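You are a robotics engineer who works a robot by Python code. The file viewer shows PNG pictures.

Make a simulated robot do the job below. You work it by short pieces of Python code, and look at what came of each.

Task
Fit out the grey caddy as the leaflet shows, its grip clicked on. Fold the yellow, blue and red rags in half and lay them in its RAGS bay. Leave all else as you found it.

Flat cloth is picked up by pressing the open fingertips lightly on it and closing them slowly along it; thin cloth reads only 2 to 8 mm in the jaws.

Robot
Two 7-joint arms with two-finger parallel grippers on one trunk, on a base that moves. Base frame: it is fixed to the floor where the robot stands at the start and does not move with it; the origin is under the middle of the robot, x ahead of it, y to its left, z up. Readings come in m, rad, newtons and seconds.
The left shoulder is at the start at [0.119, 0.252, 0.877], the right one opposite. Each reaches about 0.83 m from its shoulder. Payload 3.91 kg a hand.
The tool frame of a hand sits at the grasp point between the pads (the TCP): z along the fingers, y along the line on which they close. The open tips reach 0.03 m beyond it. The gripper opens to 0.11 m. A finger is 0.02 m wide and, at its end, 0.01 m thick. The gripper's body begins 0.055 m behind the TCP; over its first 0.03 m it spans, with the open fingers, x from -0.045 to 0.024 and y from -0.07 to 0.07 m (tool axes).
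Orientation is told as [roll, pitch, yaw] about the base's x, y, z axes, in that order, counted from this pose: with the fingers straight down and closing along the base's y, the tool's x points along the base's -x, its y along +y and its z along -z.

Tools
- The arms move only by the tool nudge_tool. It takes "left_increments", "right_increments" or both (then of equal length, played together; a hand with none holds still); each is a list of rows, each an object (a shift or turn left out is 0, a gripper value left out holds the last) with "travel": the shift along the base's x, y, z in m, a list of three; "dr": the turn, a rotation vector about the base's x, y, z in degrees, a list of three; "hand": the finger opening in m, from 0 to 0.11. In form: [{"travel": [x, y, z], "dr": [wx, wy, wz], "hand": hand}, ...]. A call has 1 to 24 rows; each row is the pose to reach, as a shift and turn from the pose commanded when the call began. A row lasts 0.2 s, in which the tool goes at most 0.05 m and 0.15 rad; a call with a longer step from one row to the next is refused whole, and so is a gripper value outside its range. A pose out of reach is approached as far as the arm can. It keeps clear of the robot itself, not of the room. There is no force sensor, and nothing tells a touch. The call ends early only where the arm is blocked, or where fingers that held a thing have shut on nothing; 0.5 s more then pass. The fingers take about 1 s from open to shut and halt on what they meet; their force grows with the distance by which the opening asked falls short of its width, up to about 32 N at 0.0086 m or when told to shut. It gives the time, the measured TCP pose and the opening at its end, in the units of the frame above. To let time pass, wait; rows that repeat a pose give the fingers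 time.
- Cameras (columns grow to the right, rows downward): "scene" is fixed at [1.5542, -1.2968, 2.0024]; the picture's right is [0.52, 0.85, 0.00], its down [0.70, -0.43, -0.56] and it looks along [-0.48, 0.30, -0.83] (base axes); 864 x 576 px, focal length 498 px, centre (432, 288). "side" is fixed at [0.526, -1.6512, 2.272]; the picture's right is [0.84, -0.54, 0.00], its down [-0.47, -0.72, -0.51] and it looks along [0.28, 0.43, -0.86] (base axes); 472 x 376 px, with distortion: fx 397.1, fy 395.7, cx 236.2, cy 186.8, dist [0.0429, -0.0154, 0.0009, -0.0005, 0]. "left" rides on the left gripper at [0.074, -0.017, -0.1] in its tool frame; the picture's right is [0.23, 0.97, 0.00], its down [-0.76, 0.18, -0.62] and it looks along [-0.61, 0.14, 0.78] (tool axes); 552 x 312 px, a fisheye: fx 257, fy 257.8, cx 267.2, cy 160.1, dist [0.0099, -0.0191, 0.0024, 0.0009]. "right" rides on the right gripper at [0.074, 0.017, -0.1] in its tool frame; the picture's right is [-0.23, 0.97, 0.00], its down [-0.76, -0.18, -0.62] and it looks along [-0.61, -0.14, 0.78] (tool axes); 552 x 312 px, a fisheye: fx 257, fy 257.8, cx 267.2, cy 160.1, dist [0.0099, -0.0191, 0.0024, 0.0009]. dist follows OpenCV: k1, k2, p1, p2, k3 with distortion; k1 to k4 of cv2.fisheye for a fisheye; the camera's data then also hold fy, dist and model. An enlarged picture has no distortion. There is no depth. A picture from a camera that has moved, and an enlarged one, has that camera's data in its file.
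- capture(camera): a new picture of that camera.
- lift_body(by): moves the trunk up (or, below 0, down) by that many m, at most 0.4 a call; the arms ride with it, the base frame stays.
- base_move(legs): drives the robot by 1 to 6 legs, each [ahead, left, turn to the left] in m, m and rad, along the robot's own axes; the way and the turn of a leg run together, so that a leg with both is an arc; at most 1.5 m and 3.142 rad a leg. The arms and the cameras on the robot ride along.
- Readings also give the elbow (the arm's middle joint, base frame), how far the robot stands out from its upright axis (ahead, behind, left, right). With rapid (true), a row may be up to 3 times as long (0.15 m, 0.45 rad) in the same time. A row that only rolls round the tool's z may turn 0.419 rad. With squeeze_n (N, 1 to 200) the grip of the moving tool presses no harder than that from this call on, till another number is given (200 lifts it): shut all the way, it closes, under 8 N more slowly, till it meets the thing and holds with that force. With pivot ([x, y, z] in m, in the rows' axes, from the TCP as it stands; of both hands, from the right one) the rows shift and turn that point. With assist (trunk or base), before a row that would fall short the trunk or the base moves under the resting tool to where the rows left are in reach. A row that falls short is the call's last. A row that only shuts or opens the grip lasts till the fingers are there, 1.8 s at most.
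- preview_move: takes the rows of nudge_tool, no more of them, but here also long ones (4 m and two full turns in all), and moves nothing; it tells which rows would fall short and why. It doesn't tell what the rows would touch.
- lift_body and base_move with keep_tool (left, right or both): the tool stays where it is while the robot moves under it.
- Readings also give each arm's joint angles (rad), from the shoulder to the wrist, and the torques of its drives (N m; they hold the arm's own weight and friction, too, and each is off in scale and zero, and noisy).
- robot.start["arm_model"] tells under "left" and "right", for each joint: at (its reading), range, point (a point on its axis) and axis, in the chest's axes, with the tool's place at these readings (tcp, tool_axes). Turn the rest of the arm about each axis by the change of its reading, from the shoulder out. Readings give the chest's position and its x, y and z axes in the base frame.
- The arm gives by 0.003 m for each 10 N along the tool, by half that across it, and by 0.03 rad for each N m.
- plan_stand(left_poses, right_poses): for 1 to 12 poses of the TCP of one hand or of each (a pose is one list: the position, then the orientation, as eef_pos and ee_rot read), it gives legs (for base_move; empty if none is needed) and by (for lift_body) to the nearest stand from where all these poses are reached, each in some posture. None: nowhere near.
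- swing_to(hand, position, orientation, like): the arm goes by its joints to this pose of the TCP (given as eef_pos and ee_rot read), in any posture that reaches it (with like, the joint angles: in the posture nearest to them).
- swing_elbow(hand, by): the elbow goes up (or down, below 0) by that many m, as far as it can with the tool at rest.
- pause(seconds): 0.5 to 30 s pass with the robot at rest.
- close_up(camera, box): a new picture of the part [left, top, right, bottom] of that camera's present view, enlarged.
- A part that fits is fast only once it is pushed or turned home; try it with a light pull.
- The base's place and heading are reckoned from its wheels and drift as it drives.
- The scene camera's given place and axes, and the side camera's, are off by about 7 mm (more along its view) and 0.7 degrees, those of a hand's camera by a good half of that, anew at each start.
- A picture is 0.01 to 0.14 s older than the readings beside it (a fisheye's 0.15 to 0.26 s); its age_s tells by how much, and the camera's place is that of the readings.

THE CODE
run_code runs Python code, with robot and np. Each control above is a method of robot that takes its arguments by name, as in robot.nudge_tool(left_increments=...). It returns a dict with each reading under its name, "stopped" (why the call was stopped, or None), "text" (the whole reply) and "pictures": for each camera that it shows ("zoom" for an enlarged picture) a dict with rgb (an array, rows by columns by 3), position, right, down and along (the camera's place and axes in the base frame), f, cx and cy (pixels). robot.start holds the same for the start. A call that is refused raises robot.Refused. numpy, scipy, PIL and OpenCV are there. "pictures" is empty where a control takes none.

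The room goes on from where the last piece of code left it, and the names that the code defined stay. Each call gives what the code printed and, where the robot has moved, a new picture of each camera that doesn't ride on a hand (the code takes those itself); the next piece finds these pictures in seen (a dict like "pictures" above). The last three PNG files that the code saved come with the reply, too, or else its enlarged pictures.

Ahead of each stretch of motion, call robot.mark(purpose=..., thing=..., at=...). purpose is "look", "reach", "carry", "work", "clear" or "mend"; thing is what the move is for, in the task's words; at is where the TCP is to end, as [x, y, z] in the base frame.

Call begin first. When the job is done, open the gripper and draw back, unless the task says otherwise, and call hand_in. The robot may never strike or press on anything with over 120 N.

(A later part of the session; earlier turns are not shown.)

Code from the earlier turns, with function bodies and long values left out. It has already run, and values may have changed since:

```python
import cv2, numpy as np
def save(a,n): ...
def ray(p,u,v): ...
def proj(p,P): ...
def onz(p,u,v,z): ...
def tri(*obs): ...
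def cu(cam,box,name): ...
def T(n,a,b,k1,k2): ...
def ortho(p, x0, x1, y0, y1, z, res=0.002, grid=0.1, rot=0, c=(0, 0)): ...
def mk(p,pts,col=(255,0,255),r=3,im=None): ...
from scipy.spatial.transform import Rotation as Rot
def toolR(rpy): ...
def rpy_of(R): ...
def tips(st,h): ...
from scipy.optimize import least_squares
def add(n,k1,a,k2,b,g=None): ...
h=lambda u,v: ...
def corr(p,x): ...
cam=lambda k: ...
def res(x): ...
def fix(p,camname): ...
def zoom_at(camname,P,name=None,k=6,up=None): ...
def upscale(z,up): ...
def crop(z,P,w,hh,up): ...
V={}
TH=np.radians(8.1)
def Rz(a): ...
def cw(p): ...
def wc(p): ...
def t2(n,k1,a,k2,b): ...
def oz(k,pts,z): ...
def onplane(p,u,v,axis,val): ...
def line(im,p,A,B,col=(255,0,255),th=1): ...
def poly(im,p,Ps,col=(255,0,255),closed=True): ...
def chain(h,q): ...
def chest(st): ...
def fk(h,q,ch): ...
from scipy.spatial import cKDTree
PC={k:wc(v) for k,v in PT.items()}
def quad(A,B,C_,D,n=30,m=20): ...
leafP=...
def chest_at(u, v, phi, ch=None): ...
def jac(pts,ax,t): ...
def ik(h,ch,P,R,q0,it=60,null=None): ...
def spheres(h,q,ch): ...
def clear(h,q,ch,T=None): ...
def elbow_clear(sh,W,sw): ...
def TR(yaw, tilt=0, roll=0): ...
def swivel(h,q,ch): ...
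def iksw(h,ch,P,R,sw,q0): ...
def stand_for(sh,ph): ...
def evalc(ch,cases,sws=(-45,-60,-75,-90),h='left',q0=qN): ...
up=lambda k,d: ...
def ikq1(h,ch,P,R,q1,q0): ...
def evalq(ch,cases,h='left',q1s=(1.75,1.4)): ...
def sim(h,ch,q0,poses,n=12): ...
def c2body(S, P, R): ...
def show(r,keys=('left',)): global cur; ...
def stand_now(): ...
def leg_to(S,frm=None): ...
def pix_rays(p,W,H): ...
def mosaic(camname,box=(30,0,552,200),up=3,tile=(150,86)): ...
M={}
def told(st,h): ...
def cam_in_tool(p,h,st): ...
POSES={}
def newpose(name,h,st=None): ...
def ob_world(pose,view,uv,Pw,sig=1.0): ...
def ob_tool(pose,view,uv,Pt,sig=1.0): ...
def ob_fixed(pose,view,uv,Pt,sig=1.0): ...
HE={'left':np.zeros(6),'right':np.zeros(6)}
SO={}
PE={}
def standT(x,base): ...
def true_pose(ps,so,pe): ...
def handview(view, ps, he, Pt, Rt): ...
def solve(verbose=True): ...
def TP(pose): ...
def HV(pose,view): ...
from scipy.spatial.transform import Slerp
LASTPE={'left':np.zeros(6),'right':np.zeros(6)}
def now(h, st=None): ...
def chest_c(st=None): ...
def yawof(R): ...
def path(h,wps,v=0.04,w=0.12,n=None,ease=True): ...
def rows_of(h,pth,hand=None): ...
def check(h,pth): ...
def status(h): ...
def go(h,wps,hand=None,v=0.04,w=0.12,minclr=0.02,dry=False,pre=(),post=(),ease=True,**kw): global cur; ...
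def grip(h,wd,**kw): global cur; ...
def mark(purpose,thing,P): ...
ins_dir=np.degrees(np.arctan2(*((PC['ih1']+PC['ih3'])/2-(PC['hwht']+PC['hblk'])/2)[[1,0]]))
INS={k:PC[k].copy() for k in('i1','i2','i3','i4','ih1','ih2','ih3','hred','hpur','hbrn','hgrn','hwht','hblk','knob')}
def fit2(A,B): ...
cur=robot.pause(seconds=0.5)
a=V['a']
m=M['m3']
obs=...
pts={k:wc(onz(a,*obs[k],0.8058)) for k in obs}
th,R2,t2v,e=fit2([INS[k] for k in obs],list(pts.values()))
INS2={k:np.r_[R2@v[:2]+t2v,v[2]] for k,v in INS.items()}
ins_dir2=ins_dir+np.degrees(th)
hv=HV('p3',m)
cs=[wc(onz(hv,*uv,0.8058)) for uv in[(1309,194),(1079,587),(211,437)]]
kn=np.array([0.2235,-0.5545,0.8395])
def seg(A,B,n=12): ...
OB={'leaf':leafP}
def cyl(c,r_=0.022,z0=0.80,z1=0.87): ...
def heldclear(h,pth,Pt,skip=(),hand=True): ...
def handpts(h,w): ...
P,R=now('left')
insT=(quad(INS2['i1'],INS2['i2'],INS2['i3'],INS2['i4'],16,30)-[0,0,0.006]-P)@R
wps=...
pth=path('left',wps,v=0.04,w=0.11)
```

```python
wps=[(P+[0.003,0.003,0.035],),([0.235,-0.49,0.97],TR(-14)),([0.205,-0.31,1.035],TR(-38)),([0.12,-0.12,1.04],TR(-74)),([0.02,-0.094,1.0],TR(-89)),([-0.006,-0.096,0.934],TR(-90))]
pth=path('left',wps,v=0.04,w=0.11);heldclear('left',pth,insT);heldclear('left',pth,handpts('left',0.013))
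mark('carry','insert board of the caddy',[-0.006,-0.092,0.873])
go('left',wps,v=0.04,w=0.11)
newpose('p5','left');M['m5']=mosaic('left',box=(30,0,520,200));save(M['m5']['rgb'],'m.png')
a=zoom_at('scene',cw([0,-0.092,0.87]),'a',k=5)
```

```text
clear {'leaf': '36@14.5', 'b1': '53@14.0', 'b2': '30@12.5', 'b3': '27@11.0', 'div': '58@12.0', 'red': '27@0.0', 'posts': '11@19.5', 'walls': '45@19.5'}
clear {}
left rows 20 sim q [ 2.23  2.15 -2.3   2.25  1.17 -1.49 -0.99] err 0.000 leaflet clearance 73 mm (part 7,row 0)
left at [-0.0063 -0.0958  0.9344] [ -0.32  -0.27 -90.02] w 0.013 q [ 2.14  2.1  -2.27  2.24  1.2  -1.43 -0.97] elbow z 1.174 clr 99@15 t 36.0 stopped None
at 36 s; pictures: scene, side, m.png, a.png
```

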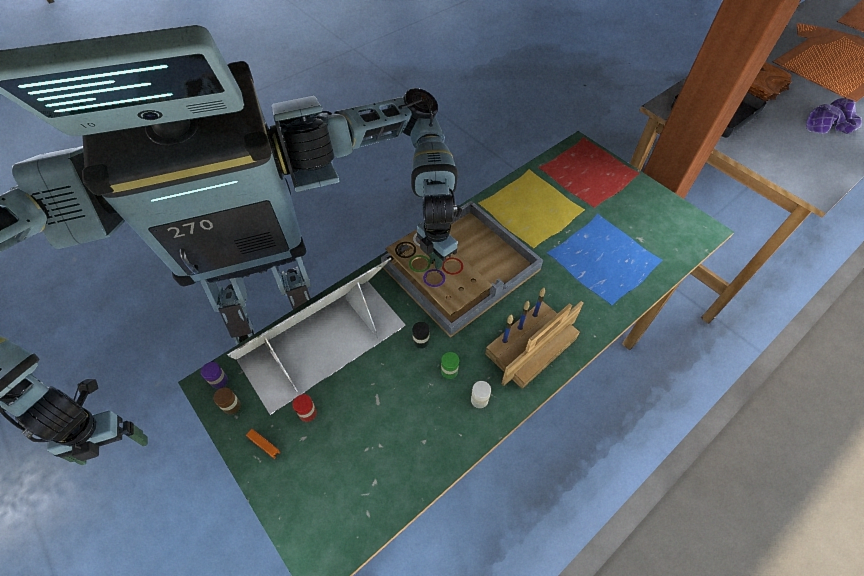

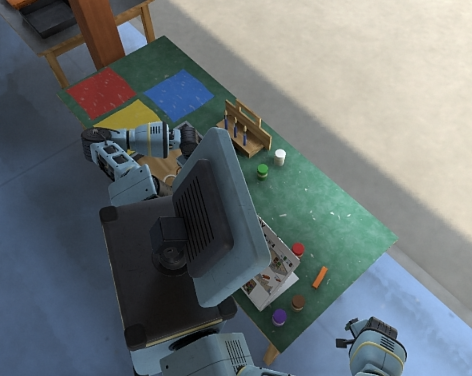

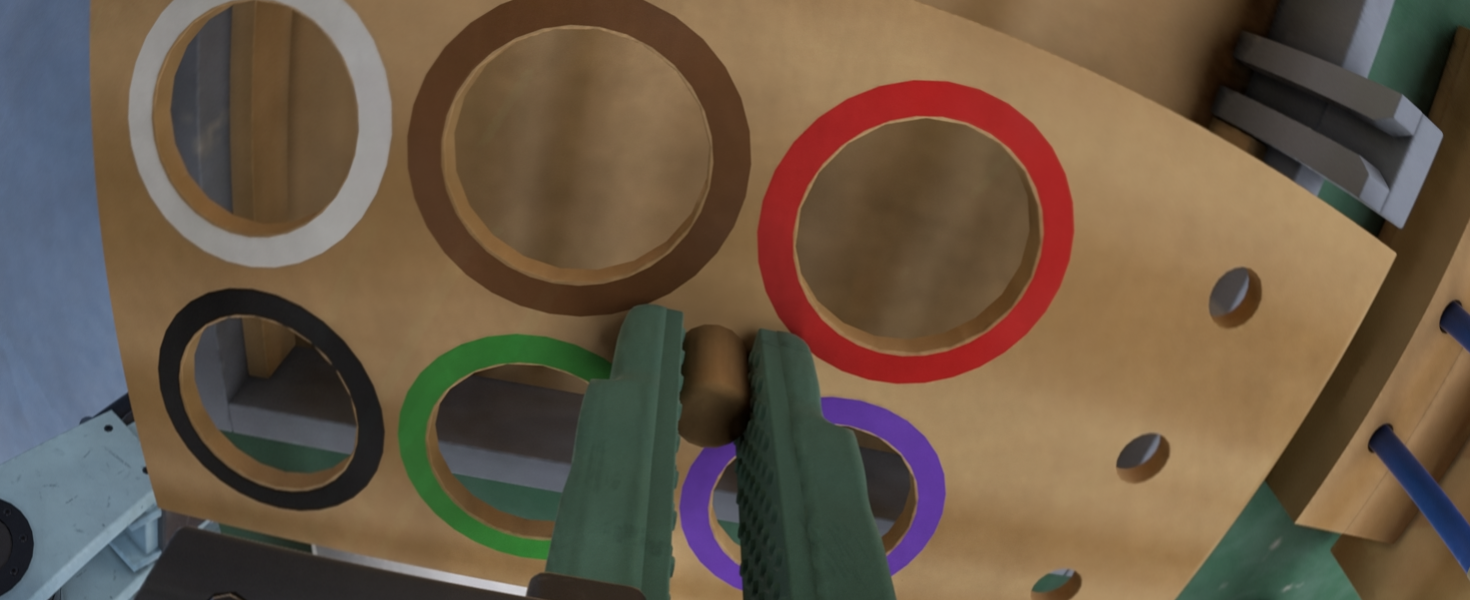

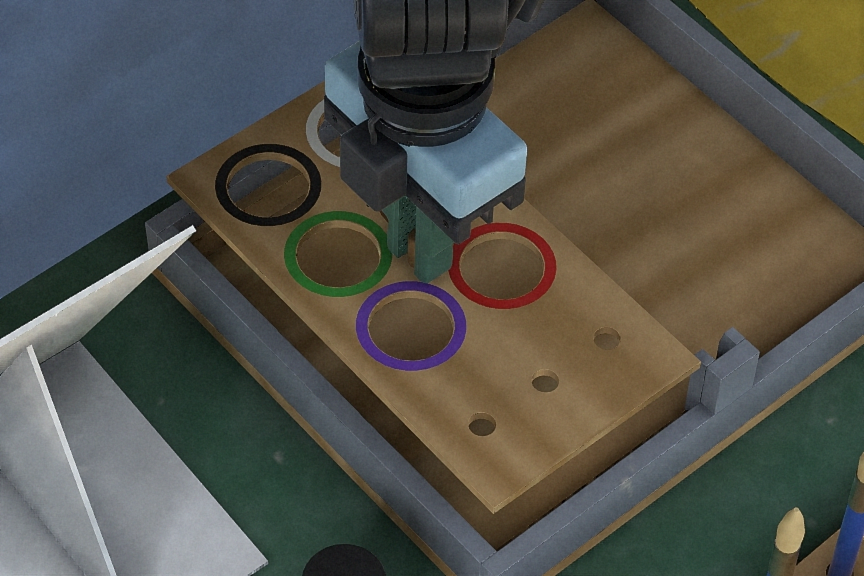

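```python
a=V['a'];m=M['m5']
for uv,p_,s_ in [((1443,133),[.156,.0125,.8835],.6),((1402,227),[.156,-.0164,.8835],.6),((1401,95),[.1345,.0125,.8835],.7),((1248,31),[.1345,.0125,.811],1.5),((1211,113),[.1345,-.0164,.811],1.5),((230,403),[-.145,-.168,.849],.7),((245,376),[-.145,-.168,.834],1.5)]: ob_world('p5',m,uv,cw(p_),s_)
solve();LASTPE['left']=PE['p5'];status('left');hv=HV('p5',m)
tri_={}
for k,ua,um in [('i1',(700,364),(1396,254)),('i3',(167,177),(158,509)),('ih1',(607,338.5),(1235.5,297.5)),('ih2',(545,380.5),(1143,458))]:
    X,e=tri((a,*ua),(hv,*um));tri_[k]=wc(X);print(k,wc(X),e)
zi=np.mean([x[2] for x in tri_.values()])
pts={k:wc(onz(a,*uv,zi)) for k,uv in {'i1':(700,364),'i2':(494,509),'i3':(167,177)}.items()};print(pts)
im=a['rgb'].copy();poly(im,a,[cw([u,v,.849]) for u,v in[(.145,-.168),(.145,.168),(-.145,.168),(-.145,-.168)]]);poly(im,a,[cw([u,v,.849]) for u,v in[(.156,-.179),(.156,.179),(-.156,.179),(-.156,-.179)]]);poly(im,a,[cw([u,v,.8835]) for u,v in[(.156,-.0164),(.156,.0125),(.1345,.0125),(.1345,-.0164)]]);im=mk(a,[cw(now('left')[0]+now('left')[1]@[x,y,.03]) for x in(-.01,.01) for y in(-.0165,.0165)],im=im);save(im,'a.png')
```

```text
HE {'left': array([-0.0017,  0.0003,  0.0032, -0.0013, -0.0047, -0.0013]), 'right': array([ 0., -0.,  0.,  0.,  0.,  0.])}
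SO [-0.0026 -0.0069  0.0039 -0.0191]
PE p5 [ 0.0003 -0.0002 -0.0016 -0.0001 -0.0011 -0.0015]
w p5 [0.2 0.2 0.2 2.3 0.3 0.3 1.9]
left at [-0.0051 -0.0964  0.9303] [ -0.23  -0.3  -90.18] w 0.013 q [ 2.14  2.1  -2.27  2.24  1.2  -1.43 -0.97] elbow z 1.174 clr 99@15 t 36.0 stopped None
i1 [ 0.1457 -0.0239  0.8937] [0.0002, 0.0002]
i3 [-0.1422 -0.1691  0.8981] [0.0009, 0.0009]
ih1 [ 0.1012 -0.0523  0.8948] [0.0003, 0.0003]
ih2 [ 0.1004 -0.097   0.8955] [0.0003, 0.0003]
{'i1': array([ 0.1465, -0.0251,  0.8955]), 'i2': array([ 0.1438, -0.1714,  0.8955]), 'i3': array([-0.143 , -0.1683,  0.8955])}
at 36 s; pictures: a.png
```

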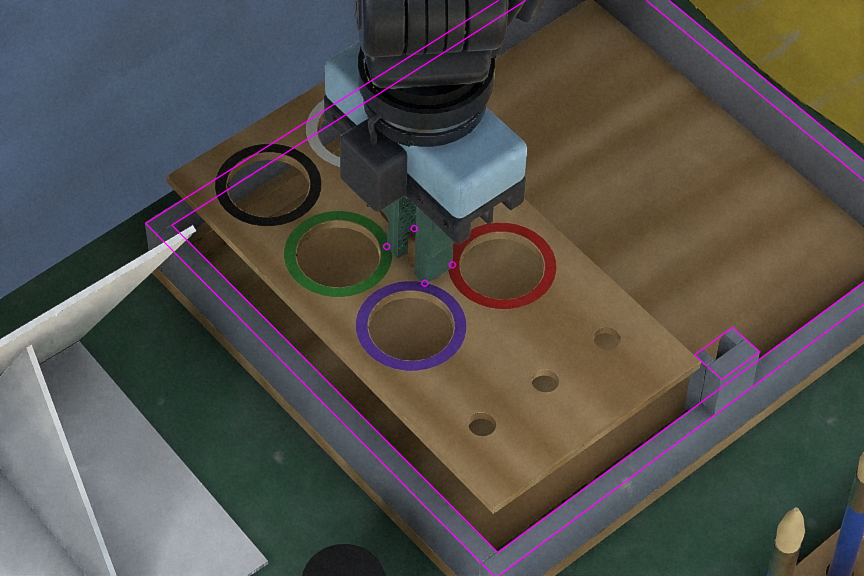

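```python
INS2['i3']=np.array([0.2652,-0.7057,0.8058])
c0=np.mean([INS2[k] for k in('i1','i2','i3','i4')],0);dv=(INS2['i1']+INS2['i2']-INS2['i3']-INS2['i4']);a0=np.arctan2(dv[1],dv[0])
IM={k:(v-c0)@Rz(a0) for k,v in INS2.items()};print({k:v.round(4) for k,v in IM.items()})
def fitbody(obs,model,x0,prior=None):
    # obs: (view,uv,key,sigma_mm); pose in caddy frame
    def f(x):
        R=Rot.from_rotvec(x[3:]).as_matrix();r=[]
        for v,uv,k,sg in obs:
            X=cw(x[:3]+R@(model[k] if isinstance(k,str) else np.array(k)));r+=list((proj(v,X)[0]-uv)*np.linalg.norm(X-v['position'])/v['f']/sg*1000)
        if prior is not None:r+=list((x-x0)/prior)
        return r
    s=least_squares(f,np.array(x0,float),x_scale=0.005,loss='soft_l1');print('pose',s.x[:3].round(4),np.degrees(s.x[3:]).round(2),'res',(np.hypot(*s.fun[:2*len(obs)].reshape(-1,2).T)*[o[3] for o in obs]).round(1));return s.x
ob=[(a,(700,364),'i1',.6),(a,(494,509),'i2',.6),(a,(167,177),'i3',.6),(a,(607,338.5),'ih1',.5),(a,(545,380.5),'ih2',.5),(a,(482,424),'ih3',.5),(a,(411.5,325.5),'hpur',.5),(a,(338,254),'hgrn',.5),(a,(268,184.5),'hblk',.5),(hv,(1396,254),'i1',.5),(hv,(158,509),'i3',.7),(hv,(1235.5,297.5),'ih1',.5),(hv,(1143,458),'ih2',.5)]
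x=fitbody(ob,IM,[0,-0.096,0.895,0,0,0])
```

```text
{'i1': array([0.1436, 0.0739, 0.    ]), 'i2': array([ 0.143 , -0.0739,  0.    ]), 'i3': array([-0.1433, -0.0742,  0.    ]), 'i4': array([-0.1433,  0.0742,  0.    ]), 'ih1': array([0.0996, 0.0447, 0.    ]), 'ih2': array([ 0.0995, -0.0001,  0.    ]), 'ih3': array([ 0.0993, -0.0449,  0.    ]), 'hred': array([ 0.0259,  0.0331, -0.    ]), 'hpur': array([ 0.0256, -0.0332,  0.    ]), 'hbrn': array([-0.0378,  0.0332,  0.0001]), 'hgrn': array([-0.0382, -0.0331,  0.    ]), 'hwht': array([-0.1018,  0.0327,  0.    ]), 'hblk': array([-0.1017, -0.0329,  0.0002]), 'knob': array([-0.0052,  0.0009,  0.0205])}
pose [ 0.0013 -0.0962  0.8959] [-0.96  0.32 -0.5 ] res [0.7 0.5 1.  0.5 0.5 0.3 0.6 0.3 0.1 0.2 0.7 0.2 0.5]
at 36 s; pictures: none, as the robot has not moved
```

```python
def carry_to(h,xobj,target,Rt=np.eye(3),frac=(1,1,1)):
    P,R=now(h);Ro=Rot.from_rotvec(xobj[3:]).as_matrix();dR=Rot.from_rotvec(Rot.from_matrix(Rt@Ro.T).as_rotvec()*np.array(frac)).as_matrix()
    return np.array(target)+dR@(P-xobj[:3]),dR@R
P1,R1=carry_to('left',x,[0,-0.0935,0.8605],frac=(0.6,0.6,1));print(P1,yawof(R1))
go('left',[(P1+[0,-0.001,0.02],R1),(P1,R1)],v=0.015)
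newpose('p6','left');M['m6']=mosaic('left',box=(30,0,520,200));save(M['m6']['rgb'],'m.png')
a=zoom_at('scene',cw([0,-0.092,0.85]),'a',k=5)
```

```text
[-0.0065 -0.0941  0.8948] [ -0.04   0.28 -89.68]
left rows 4 sim q [ 2.16  2.08 -2.41  2.19  1.12 -1.32 -0.95] err 0.000 leaflet clearance 95 mm (part 11,row 3)
left at [-0.0066 -0.0944  0.8949] [  0.23   0.27 -89.78] w 0.013 q [ 2.01  2.01 -2.33  2.19  1.15 -1.23 -0.9 ] elbow z 1.198 clr 95@11 t 37.3 stopped None
at 37 s; pictures: scene, side, m.png, a.png
```

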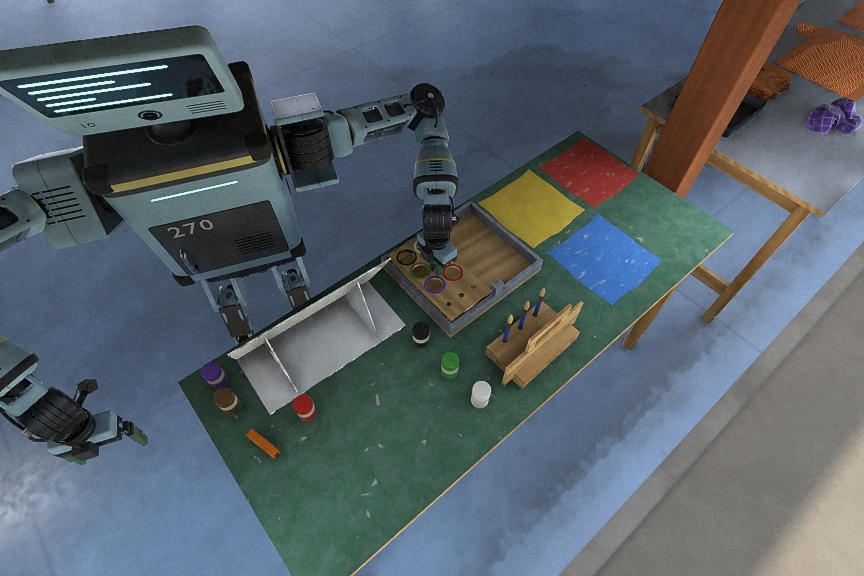

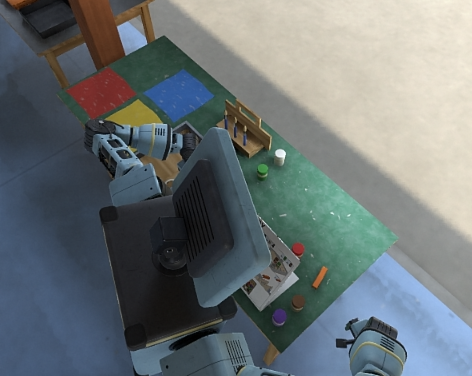

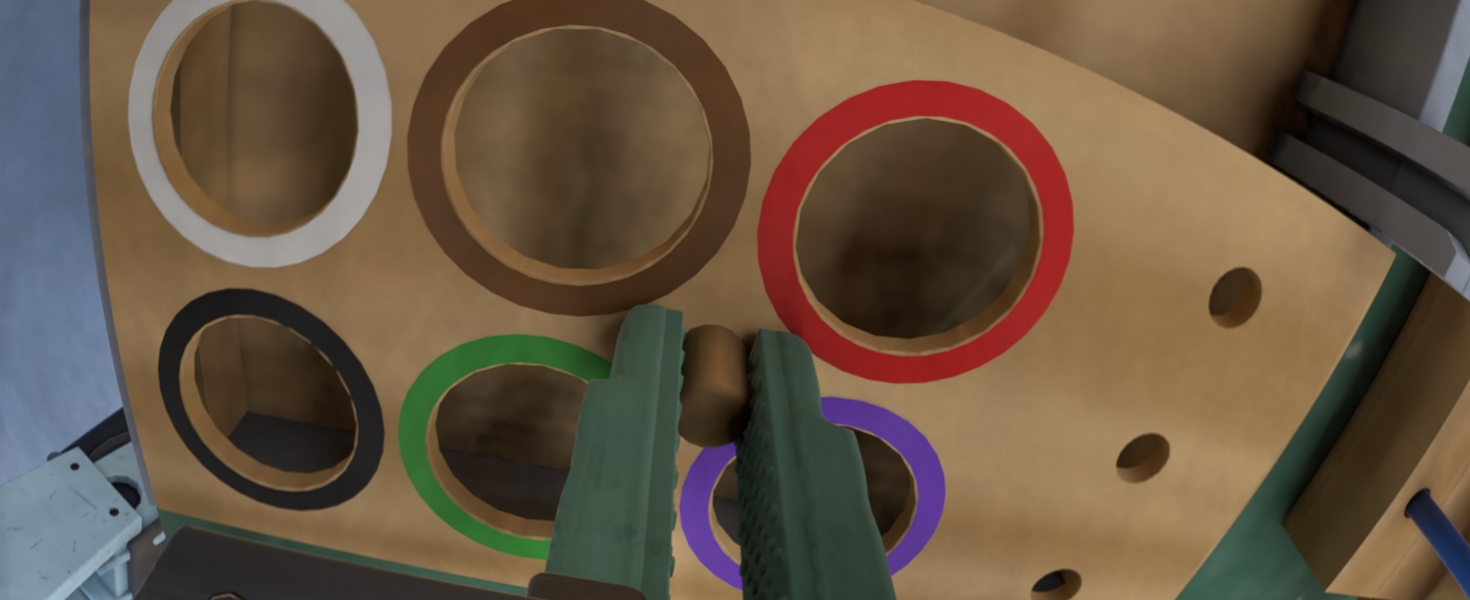

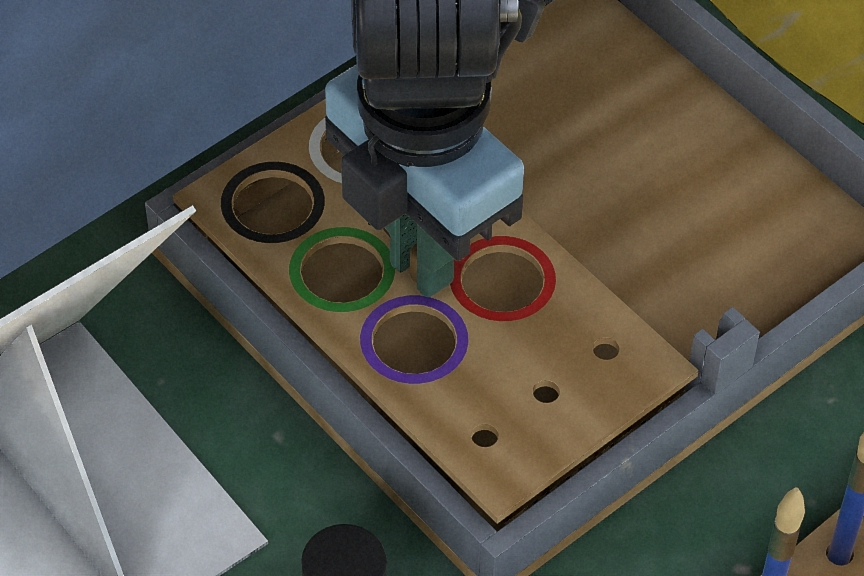

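```python
a=V['a'];m=M['m6']
hv=handview(m,POSES['p6'],HE['left'],*true_pose(POSES['p6'],SO['S1'],PE['p5']))
print(proj(hv,[cw(p_) for p_ in([.1345,.0125,.811],[.1345,-.0164,.811],[.1345,-.0164,.8835],[-.145,-.168,.834],[-.156,-.1,.849],[-.156,-.15,.849])]))
ob=[(a,(697,372),'i1',.6),(a,(497,519),'i2',.6),(a,(173,194),'i3',.6),(a,(606,349),'ih1',.5),(a,(545.5,392),'ih2',.5),(a,(484.5,436),'ih3',.5),(a,(414,339),'hpur',.5),(a,(341.5,269.5),'hgrn',.5),(a,(272.5,202),'hblk',.5),(hv,(1396,254),'i1',.5),(hv,(158,509),'i3',.7),(hv,(1235.5,297.5),'ih1',.5),(hv,(1143,458),'ih2',.5)]
x=fitbody(ob,IM,[0,-0.096,0.86,0,0,0])
print([wc(onz(a,*uv,.849)) for uv in[(497,531),(495,558),(145,203)]])
```

```text
[[1305.5426   71.5246]
 [1270.0774  158.8236]
 [1446.0575  272.8101]
 [ 198.6118  449.5934]
 [ 101.8023  257.7647]
 [ 133.0467  423.957 ]]
pose [ 0.0003 -0.0934  0.8606] [-0.1   0.03 -0.03] res [0.5 0.3 0.2 0.6 0.2 0.2 0.5 0.3 0.4 0.2 0.9 0.4 0.6]
[array([ 0.1444, -0.1677,  0.849 ]), array([ 0.1562, -0.1795,  0.849 ]), array([-0.1559, -0.1791,  0.849 ])]
at 37 s; pictures: none, as the robot has not moved
```

```python
P,R=now('left');P2=P+[-0.0002,0.0011,-0.0212]
go('left',[(P2+[0,0,0.014],),(P2,)],v=0.008)
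M['m7']=mosaic('left',box=(30,0,520,200));save(M['m7']['rgb'],'m.png')
a=zoom_at('scene',cw([0,-0.092,0.85]),'a',k=5);print(cur['left_joint torques'])
```

```text
left rows 4 sim q [ 2.02  1.98 -2.42  2.15  1.12 -1.15 -0.88] err 0.000 leaflet clearance 94 mm (part 11,row 3)
left at [-0.007  -0.0929  0.8741] [  0.06   0.27 -89.89] w 0.013 q [ 1.87  1.93 -2.32  2.15  1.15 -1.08 -0.85] elbow z 1.217 clr 95@11 t 38.3 stopped None
[1.4, -2.31, 5.29, 2.13, 0.13, 0.04, 0.03]
at 38 s; pictures: scene, side, m.png, a.png
```

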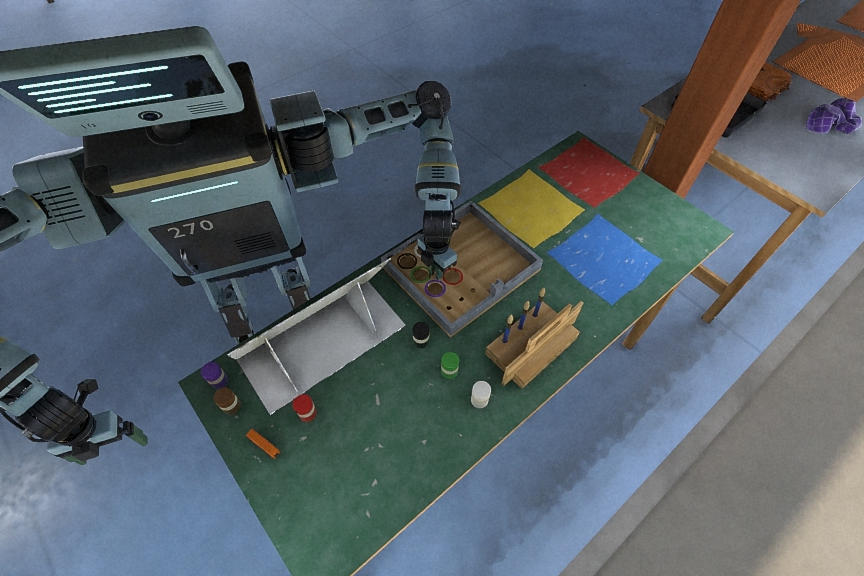

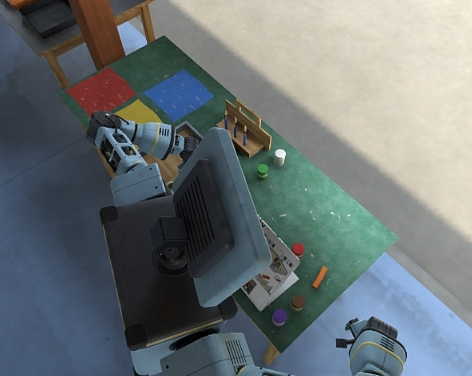

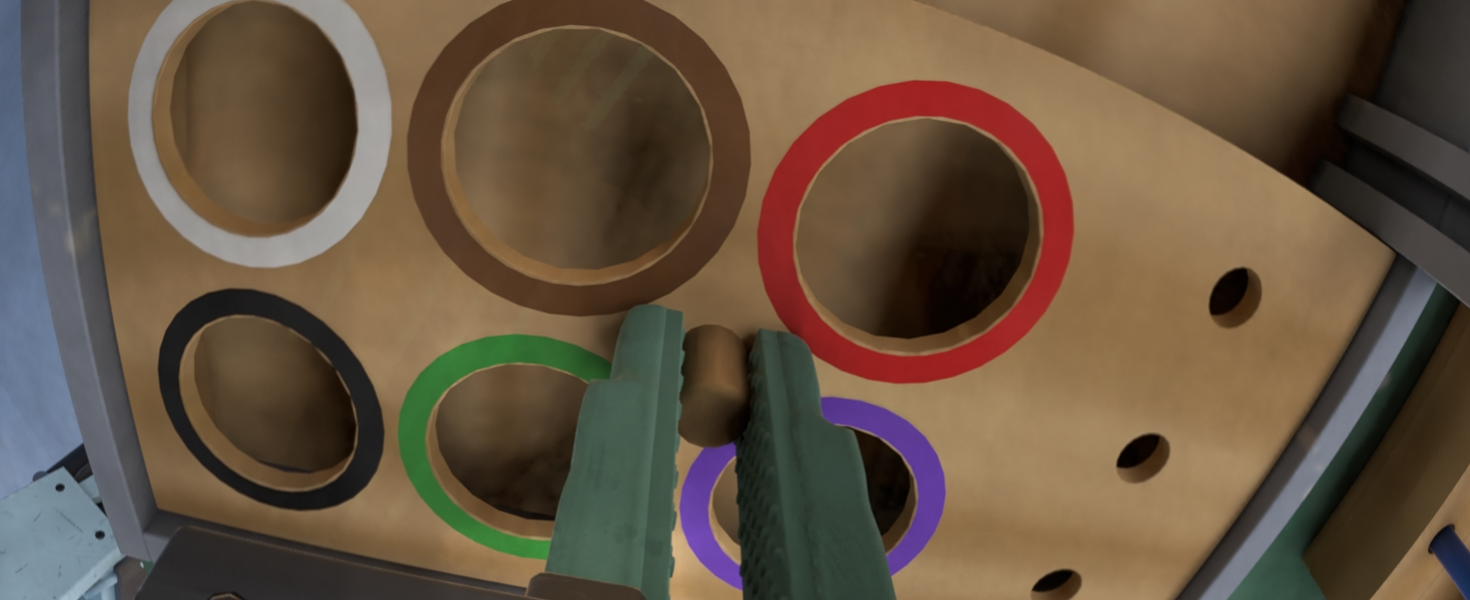

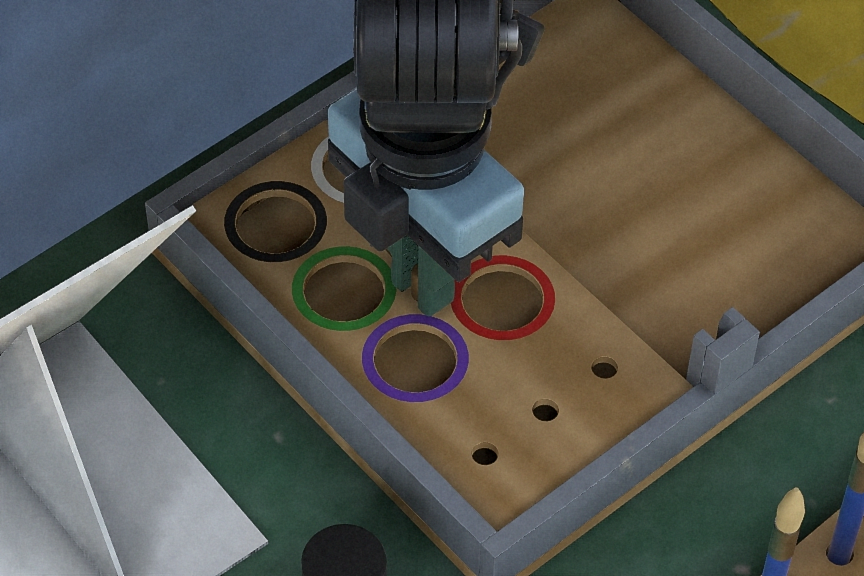

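```python
def circ(c,r_,n=48,R=np.eye(3)):
    t=np.linspace(0,2*np.pi,n,endpoint=False);return np.array(c)+np.stack([r_*np.cos(t),r_*np.sin(t),0*t],-1)@R.T
def drawc(im,v,c,r_,col=(255,0,255),R=np.eye(3)):
    uv=proj(v,cw(circ(c,r_,64,R)))
    for p_ in uv:
        if np.abs(p_).max()<1e4: cv2.circle(im,(int(p_[0]*16),int(p_[1]*16)),14,col,-1,cv2.LINE_AA,4)
def potgrasp(c,top,yaw,tilt):
    R=TR(yaw,tilt);return np.array([c[0],c[1],top-0.017])-R@[0,0,0.018],R
def hview(h,box,up=3):
    m=mosaic(h,box=box,up=up);P,R=now(h);ps=dict(P=told(cur,h)[0],R=told(cur,h)[1]);m['raw']=dict(m);return handview(m,ps,HE[h],cw(P),Rz(TH)@R)
def sview(P,w=420,hh=400,up=1):
    return crop(zoom_at('scene',cw(P)),cw(P),w,hh,up)
def side_by_side(*ims):
    H=max(i.shape[0] for i in ims);return np.hstack([np.pad(i,((0,H-i.shape[0]),(0,0),(0,0))) for i in ims])
def look_pot(h,c,top=0.8695,bot=0.8):
    global hv,sv
    hv=hview(h,(170,0,360,170));sv=sview([c[0],c[1],0.86],360,400);ims=[]
    for v in(hv,sv):
        im=v['rgb'].copy();drawc(im,v,[c[0],c[1],top],0.022);drawc(im,v,[c[0],c[1],bot],0.021,(0,255,255));ims.append(im)
    save(side_by_side(*ims),'m.png')
mark('clear','insert board of the caddy',now('left')[0]+[0,0,0.05])
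grip('left',0.035)
G,Rg=potgrasp(PC['black'],0.8695,-120,20);P,R=now('left')
wps=[(P+[0,0,0.04],),([0.08,-0.15,0.94],TR(-105,10)),(G+[0,0,0.045],Rg)]
heldclear('left',path('left',wps),handpts('left',0.066))
mark('reach','black paint pot',G)
go('left',wps,hand=lambda s:0.035 if s<0.3 else 0.066)
look_pot('left',PC['black'])
a=zoom_at('scene',cw([0,-0.092,0.85]),'a',k=5)
```

```text
left at [-0.0065 -0.0932  0.8739] [  0.06   0.27 -89.78] w 0.035 q [ 1.87  1.92 -2.32  2.15  1.15 -1.08 -0.85] elbow z 1.217 clr 95@11 t 38.9 stopped None
clear {'green': '57@7.0', 'black': '17@7.5', 'walls': '48@6.0'}
left rows 8 sim q [ 1.89  1.35 -2.24  1.81  1.87 -0.98 -1.46] err 0.000 leaflet clearance 82 mm (part 14,row 6)
left at [ 0.1174 -0.2445  0.9145] [   0.18  -20.15 -120.22] w 0.066 q [ 1.77  1.37 -2.08  1.81  1.84 -1.01 -1.46] elbow z 1.235 clr 81@14 t 41.0 stopped None
at 41 s; pictures: scene, side, m.png, a.png
```

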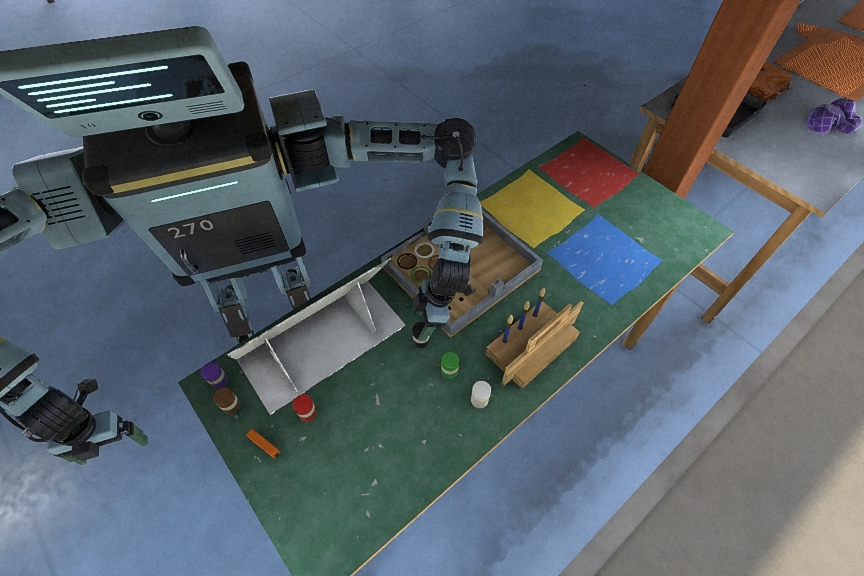

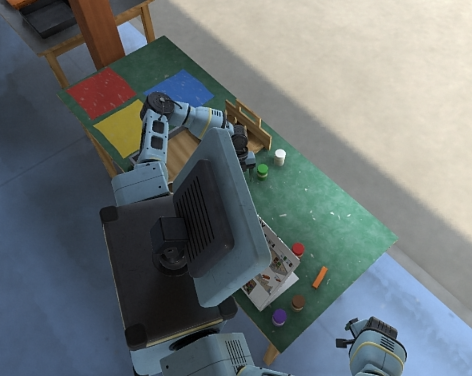

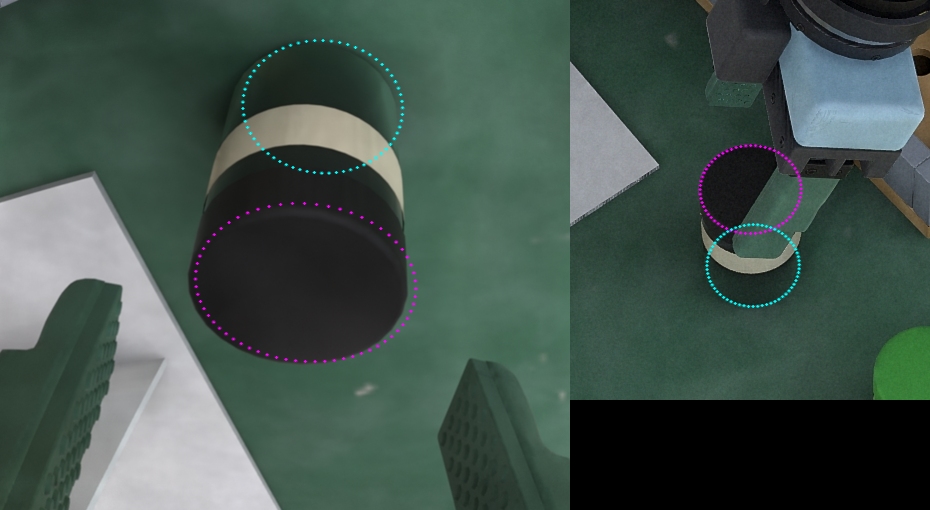

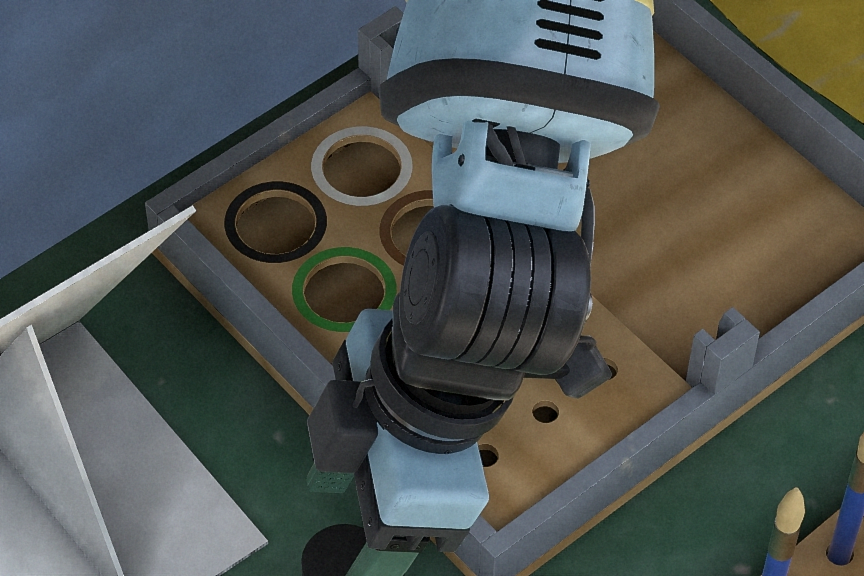

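```python
from scipy.ndimage import map_coordinates
def edgefit(items,x0,ws=(10,5,3),prior=None,verbose=True,minG=2.5):
    # items: list of (view, fn(x)->(pts, tangent pts) in caddy frame)
    x=np.array(x0,float);ims=[cv2.GaussianBlur(v['rgb'].astype(np.float32),(0,0),1.2) for v,_ in items]
    for w_ in ws:
        data=[]
        for (v,fn),im in zip(items,ims):
            A,B=fn(x);a_=proj(v,cw(A));t=proj(v,cw(B))-a_;t/=np.linalg.norm(t,axis=1)[:,None];n=t[:,::-1]*[1,-1]
            sc=np.linalg.norm(cw(A)-v['position'],axis=1)/v['f']*1000
            s=np.arange(-w_-1,w_+1.01,0.5);S=a_[:,None]+s[None,:,None]*n[:,None]
            pr=np.stack([map_coordinates(im[...,c],[S[...,1],S[...,0]],order=1,mode='nearest') for c in range(3)],-1)
            g=np.linalg.norm(pr[:,4:]-pr[:,:-4],axis=-1)/2;s2=s[2:-2];j=g.argmax(1);G_=g.max(1)
            ok=(j>0)&(j<len(s2)-1)&(G_>minG)&(a_[:,0]>2)&(a_[:,1]>2)&(a_[:,0]<im.shape[1]-3)&(a_[:,1]<im.shape[0]-3)
            jj=np.clip(j,1,len(s2)-2);i=np.arange(len(j));den=g[i,jj-1]-2*g[i,jj]+g[i,jj+1];off=s2[jj]+0.25*(g[i,jj-1]-g[i,jj+1])/np.where(den<-1e-6,den,-1e9)
            data.append((a_+off[:,None]*n,n,ok,sc))
        def f(x):
            r=[(((proj(v,cw(fn(x)[0]))-tg)*n).sum(1)*sc)[ok] for (v,fn),(tg,n,ok,sc) in zip(items,data)]
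            if prior is not None:r.append((x-x0)/prior*0.3)
            return np.concatenate(r)
        s_=least_squares(f,x,x_scale=0.003,loss='cauchy',f_scale=0.35);x=s_.x
    if verbose:print('fit',x.round(4),'n',[int(d[2].sum()) for d in data],'inl',int((np.abs(s_.fun)<0.5).sum()),'med %.2f mm'%np.median(np.abs(s_.fun)))
    return x
def arc(c,r_,a0=0,a1=360,n=48):
    t=np.radians(np.linspace(a0,a1,n,endpoint=False));f_=lambda t:np.array(c)+np.stack([r_*np.cos(t),r_*np.sin(t),0*t],-1);return f_(t),f_(t+0.01)
def cat(*L): return np.vstack([l[0] for l in L]),np.vstack([l[1] for l in L])
def azim(v,c): d=wc(v['position'])-np.array(c);return np.degrees(np.arctan2(d[1],d[0]))
a=V['a']
for k in('hblk','hwht','hgrn'): edgefit([(a,lambda x:arc([x[0],x[1],0.840],x[2]))],[*(IM[k][:2]+[0,-0.0923]),0.0303],ws=(5,3));print(k,IM[k][:2]+[0,-0.0923])
c=PC['black'];az=azim(hv,c);az2=azim(sv,c)
xs=edgefit([(sv,lambda x:arc([x[0],x[1],0.8685],x[2],az2+30,az2+300))],[c[0],c[1],0.022],ws=(4,3))
xl=edgefit([(hv,lambda x:arc([x[0],x[1],0.8685],x[2],az+80,az+280))],[c[0],c[1],0.022],ws=(12,5,3))
for z in(0.824,0.840): 
    o,d=ray(hv,302,104 if z<0.83 else 145);o=wc(o);d=d@Rz(TH);ss=np.linspace(0.1,0.25,3000);Q=o+ss[:,None]*d;i=np.argmax(np.linalg.norm(Q[:,:2]-xl[:2],axis=1)<0.0212);print('label z',Q[i])
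```

```text
fit [-0.102  -0.1249  0.0302] n [48] inl 48 med 0.03 mm
hblk [-0.1017 -0.1252]
fit [-0.102  -0.0591  0.0304] n [48] inl 48 med 0.02 mm
hwht [-0.1018 -0.0596]
fit [-0.0382 -0.1249  0.0302] n [42] inl 42 med 0.05 mm
hgrn [-0.0382 -0.1254]
fit [ 0.1151 -0.2491  0.023 ] n [27] inl 26 med 0.11 mm
fit [ 0.1126 -0.2509  0.022 ] n [48] inl 48 med 0.06 mm
label z [ 0.1176 -0.2303  0.8297]
label z [ 0.1187 -0.2306  0.8465]
at 41 s; pictures: none, as the robot has not moved
```

```python
HOLE={'black':(-0.1020,-0.1249),'white':(-0.102,-0.0591),'green':(-0.0382,-0.1249),'brown':(-0.0382,-0.059),'purple':(0.0256,-0.125),'red':(0.0256,-0.059)}
def fit_lid(v,c,top=0.8695,ws=(12,5,3),span=(80,280)):
    az=azim(v,c);return edgefit([(v,lambda x:arc([x[0],x[1],top-0.001],0.022,az+span[0],az+span[1]))],[c[0],c[1]],ws=ws)
def inhand_pot(h,c,top=0.8695):
    # pot standing, fingers shut: lid's far rim and the label's two edges
    global hv
    hv=hview(h,(170,0,360,190));az=azim(hv,c)
    x=edgefit([(hv,lambda x:cat(arc([x[0],x[1],top-0.001],0.022,az+135,az+225,24),arc([x[0],x[1],top-0.040],0.0212,az-55,az+55,24),arc([x[0],x[1],top-0.023],0.0212,az-50,az+50,24)))],[c[0],c[1]],ws=(10,5,3))
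    im=hv['rgb'].copy();drawc(im,hv,[*x,top],0.022);drawc(im,hv,[*x,top-0.0695],0.021,(0,255,255));P,R=now(h)
    bt=(np.array([*x,top-0.0695])-P)@R;print('pot bottom in tool',bt,'lid centre in tool',(np.array([*x,top-0.01])-P)@R);return bt,R.T@[0,0,1.],im
G,Rg=potgrasp(xl[:2],0.8695,-120,20)
go('left',[(G,Rg)],v=0.022,post=[0.0],squeeze_n=20)
bt,axt,im=inhand_pot('left',xl[:2]);save(im,'m.png')
```

```text
left rows 4 sim q [ 1.67  1.3  -2.12  1.74  1.85 -0.89 -1.5 ] err 0.000 leaflet clearance 71 mm (part 9,row 3)
left at [ 0.1164 -0.2451  0.8692] [  -0.05  -19.81 -120.11] w 0.0438 q [ 1.69  1.29 -2.15  1.74  1.86 -0.88 -1.5 ] elbow z 1.227 clr 71@9 t 43.4 stopped None
Traceback (most recent call last):
  File "code42", line 14, in <module>
    bt,axt,im=inhand_pot('left',xl[:2]);save(im,'m.png')
              ~~~~~~~~~~^^^^^^^^^^^^^^^
  File "code42", line 8, in inhand_pot
    hv=hview(h,(170,0,360,190));az=azim(hv,c)
                                   ~~~~^^^^^^
  File "code41", line 27, in azim
    def azim(v,c): d=wc(v['position'])-np.array(c);return np.degrees(np.arctan2(d[1],d[0]))
                     ~~~~~~~~~~~~~~~~~^~~~~~~~~~~~
ValueError: operands could not be broadcast together with shapes (3,) (2,)
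at 43 s; pictures: scene, side, 223_zoom.png, 224_zoom.png, 225_zoom.png
```

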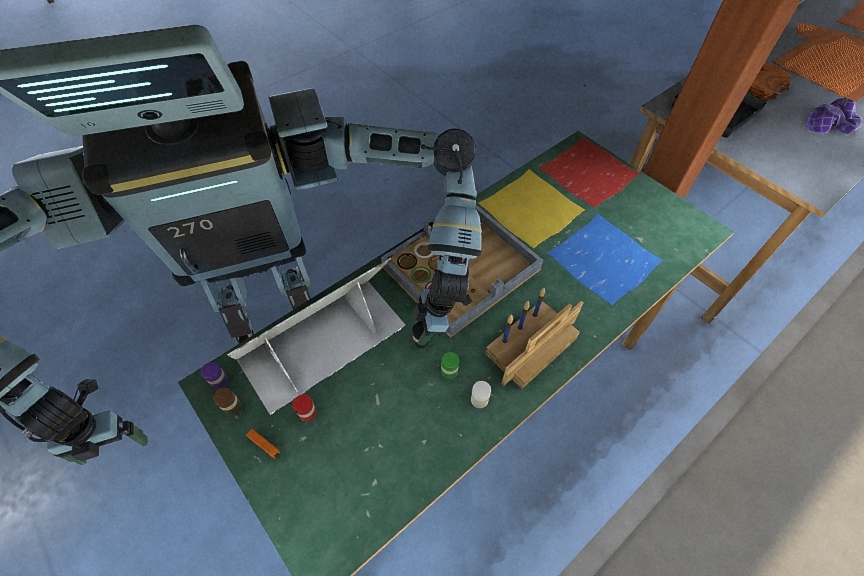

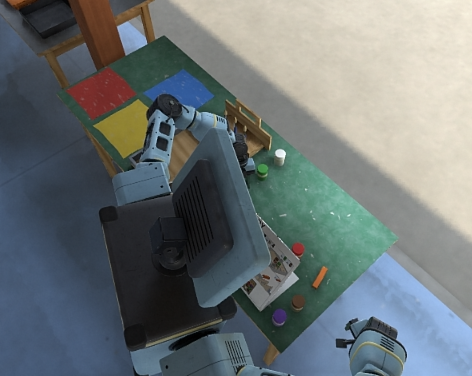

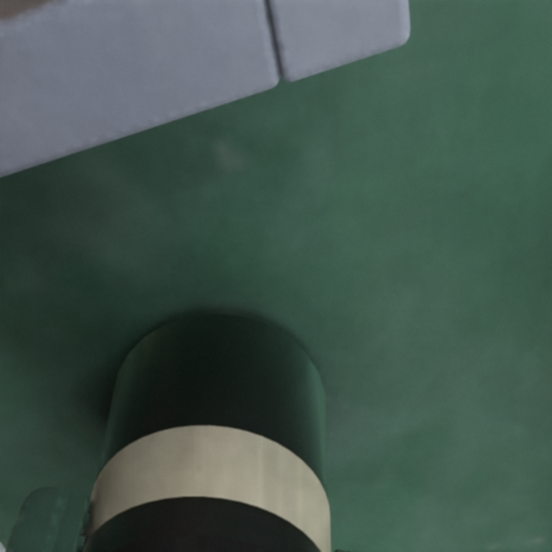

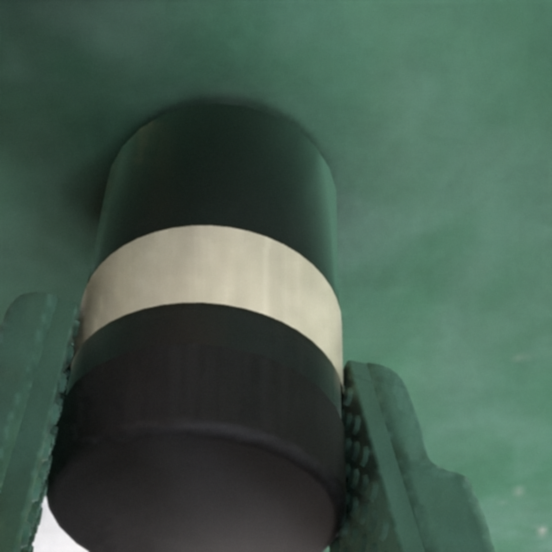

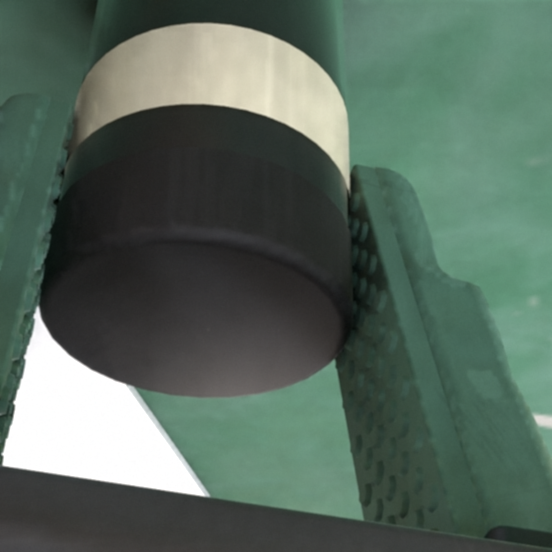

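```python
def azim(v,c): d=wc(v['position'])[:2]-np.array(c)[:2];return np.degrees(np.arctan2(d[1],d[0]))
hv=hview('left',(170,0,360,190));az=azim(hv,xl)
x=edgefit([(hv,lambda x:cat(arc([x[0],x[1],0.8685],0.022,az+135,az+225,24),arc([x[0],x[1],x[2]],x[4],az-70,az+70,24),arc([x[0],x[1],x[3]],x[4],az-65,az+65,24)))],[xl[0],xl[1],0.8295,0.8465,0.022])
LAB=(x[2]-0.8695,x[3]-0.8695,x[4])
def inhand_pot(h,c,top=0.8695):
    global hv
    hv=hview(h,(170,0,360,190));az=azim(hv,c)
    x=edgefit([(hv,lambda x:cat(arc([x[0],x[1],top-0.001],0.022,az+135,az+225,24),arc([x[0],x[1],top+LAB[0]],LAB[2],az-65,az+65,24),arc([x[0],x[1],top+LAB[1]],LAB[2],az-60,az+60,24)))],[c[0],c[1]],ws=(10,5,3))
    im=hv['rgb'].copy();drawc(im,hv,[*x,top],0.022);drawc(im,hv,[*x,top-0.0695],0.022,(0,255,255));P,R=now(h)
    bt=(np.array([*x,top-0.0695])-P)@R;print('pot bottom in tool',bt,'lid centre in tool',(np.array([*x,top-0.01])-P)@R);return bt,R.T@[0,0,1.],im
bt,axt,im0=inhand_pot('left',xl[:2])
def potpose(xy,zb,yaw):
    # tool pose with the held pot upright, its bottom at (xy,zb)
    P,R=now(HAND);y0=yawof(R)[2];Rn=Rz(np.radians(yaw-y0))@R;ax=Rn@axt;c=np.cross(ax,[0,0,1.]);Rn=Rot.from_rotvec(c).as_matrix()@Rn
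    return np.array([xy[0],xy[1],zb])-Rn@bt,Rn
HAND='left'
def potpts(): 
    e1=np.cross(axt,[0,1,0]);e1/=np.linalg.norm(e1);B=np.array([e1,np.cross(axt,e1),axt]);return bt+cyl([0,0],0.022,0,0.0695)@B
def hole_look(name):
    global hv,sv,dxy
    c=HOLE[name];hv=hview(HAND,(130,0,400,190));az=azim(hv,c)
    x=edgefit([(hv,lambda x:arc([x[0],x[1],0.840],0.0303,az-100,az+100))],c,ws=(12,5,3))
    P,R=now(HAND);b=P+R@bt
    xp=edgefit([(hv,lambda x:cat(arc([x[0],x[1],b[2]+0.0685],0.022,az+135,az+225,24),arc([x[0],x[1],b[2]+0.0695+LAB[0]],LAB[2],az-65,az+65,24),arc([x[0],x[1],b[2]+0.0695+LAB[1]],LAB[2],az-60,az+60,24)))],b[:2],ws=(6,3))
    dxy=x-b[:2];print('bottom',b,'slip',xp-b[:2],'ring-bottom',dxy)
    sv=sview([c[0],c[1],0.86],380,420);ims=[]
    for v in(hv,sv):
        im=v['rgb'].copy();off=(x-c) if v is sv else np.zeros(2)
        drawc(im,v,[*(x-off),0.84],0.0303);drawc(im,v,b-[*off,0],0.022,(0,255,255));drawc(im,v,b-[*off,-0.0695],0.022,(0,255,255));ims.append(im)
    save(side_by_side(*ims),'m.png')
OB.pop('black');OB['knob']=cyl([-0.006,-0.092],0.007,0.84,0.862)
P,R=now('left');H1=potpose(HOLE['black'],0.849,-115)
wps=[(P+[0,0.003,0.04],),(potpose([0.10,-0.17],0.875,-118)),(potpose([0.0,-0.125],0.882,-116)),potpose(HOLE['black'],0.875,-115),H1]
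pth=path('left',wps);heldclear('left',pth,potpts());heldclear('left',pth,handpts('left',0.044))
mark('carry','black paint pot',potpose(HOLE['black'],0.811,-115)[0])
go('left',wps);hole_look('black')
```

```text
fit [ 0.1126 -0.2509  0.831   0.8473  0.0223] n [71] inl 71 med 0.05 mm
fit [ 0.1126 -0.2509] n [72] inl 72 med 0.06 mm
pot bottom in tool [ 0.0169 -0.0003  0.0674] lid centre in tool [-0.0032 -0.0004  0.0114]
clear {'walls': '18@2.5', 'knob': '20@6.5'}
clear {'green': '55@0.0', 'walls': '41@10.5', 'knob': '58@6.0'}
left rows 11 sim q [ 1.77  2.22 -2.17  2.29  1.53 -1.15 -1.64] err 0.000 leaflet clearance 78 mm (part 9,row 0)
left at [-0.0989 -0.1187  0.918 ] [  -0.17  -19.81 -114.95] w 0.0438 q [ 1.73  2.21 -2.14  2.29  1.55 -1.13 -1.64] elbow z 1.236 clr 94@19 t 46.0 stopped None
fit [-0.1029 -0.1235] n [43] inl 39 med 0.10 mm
fit [-0.102  -0.1248] n [70] inl 70 med 0.07 mm
bottom [-0.1024 -0.1247  0.8488] slip [ 0.0004 -0.0001] ring-bottom [-0.0006  0.0012]
at 46 s; pictures: scene, side, m.png
```

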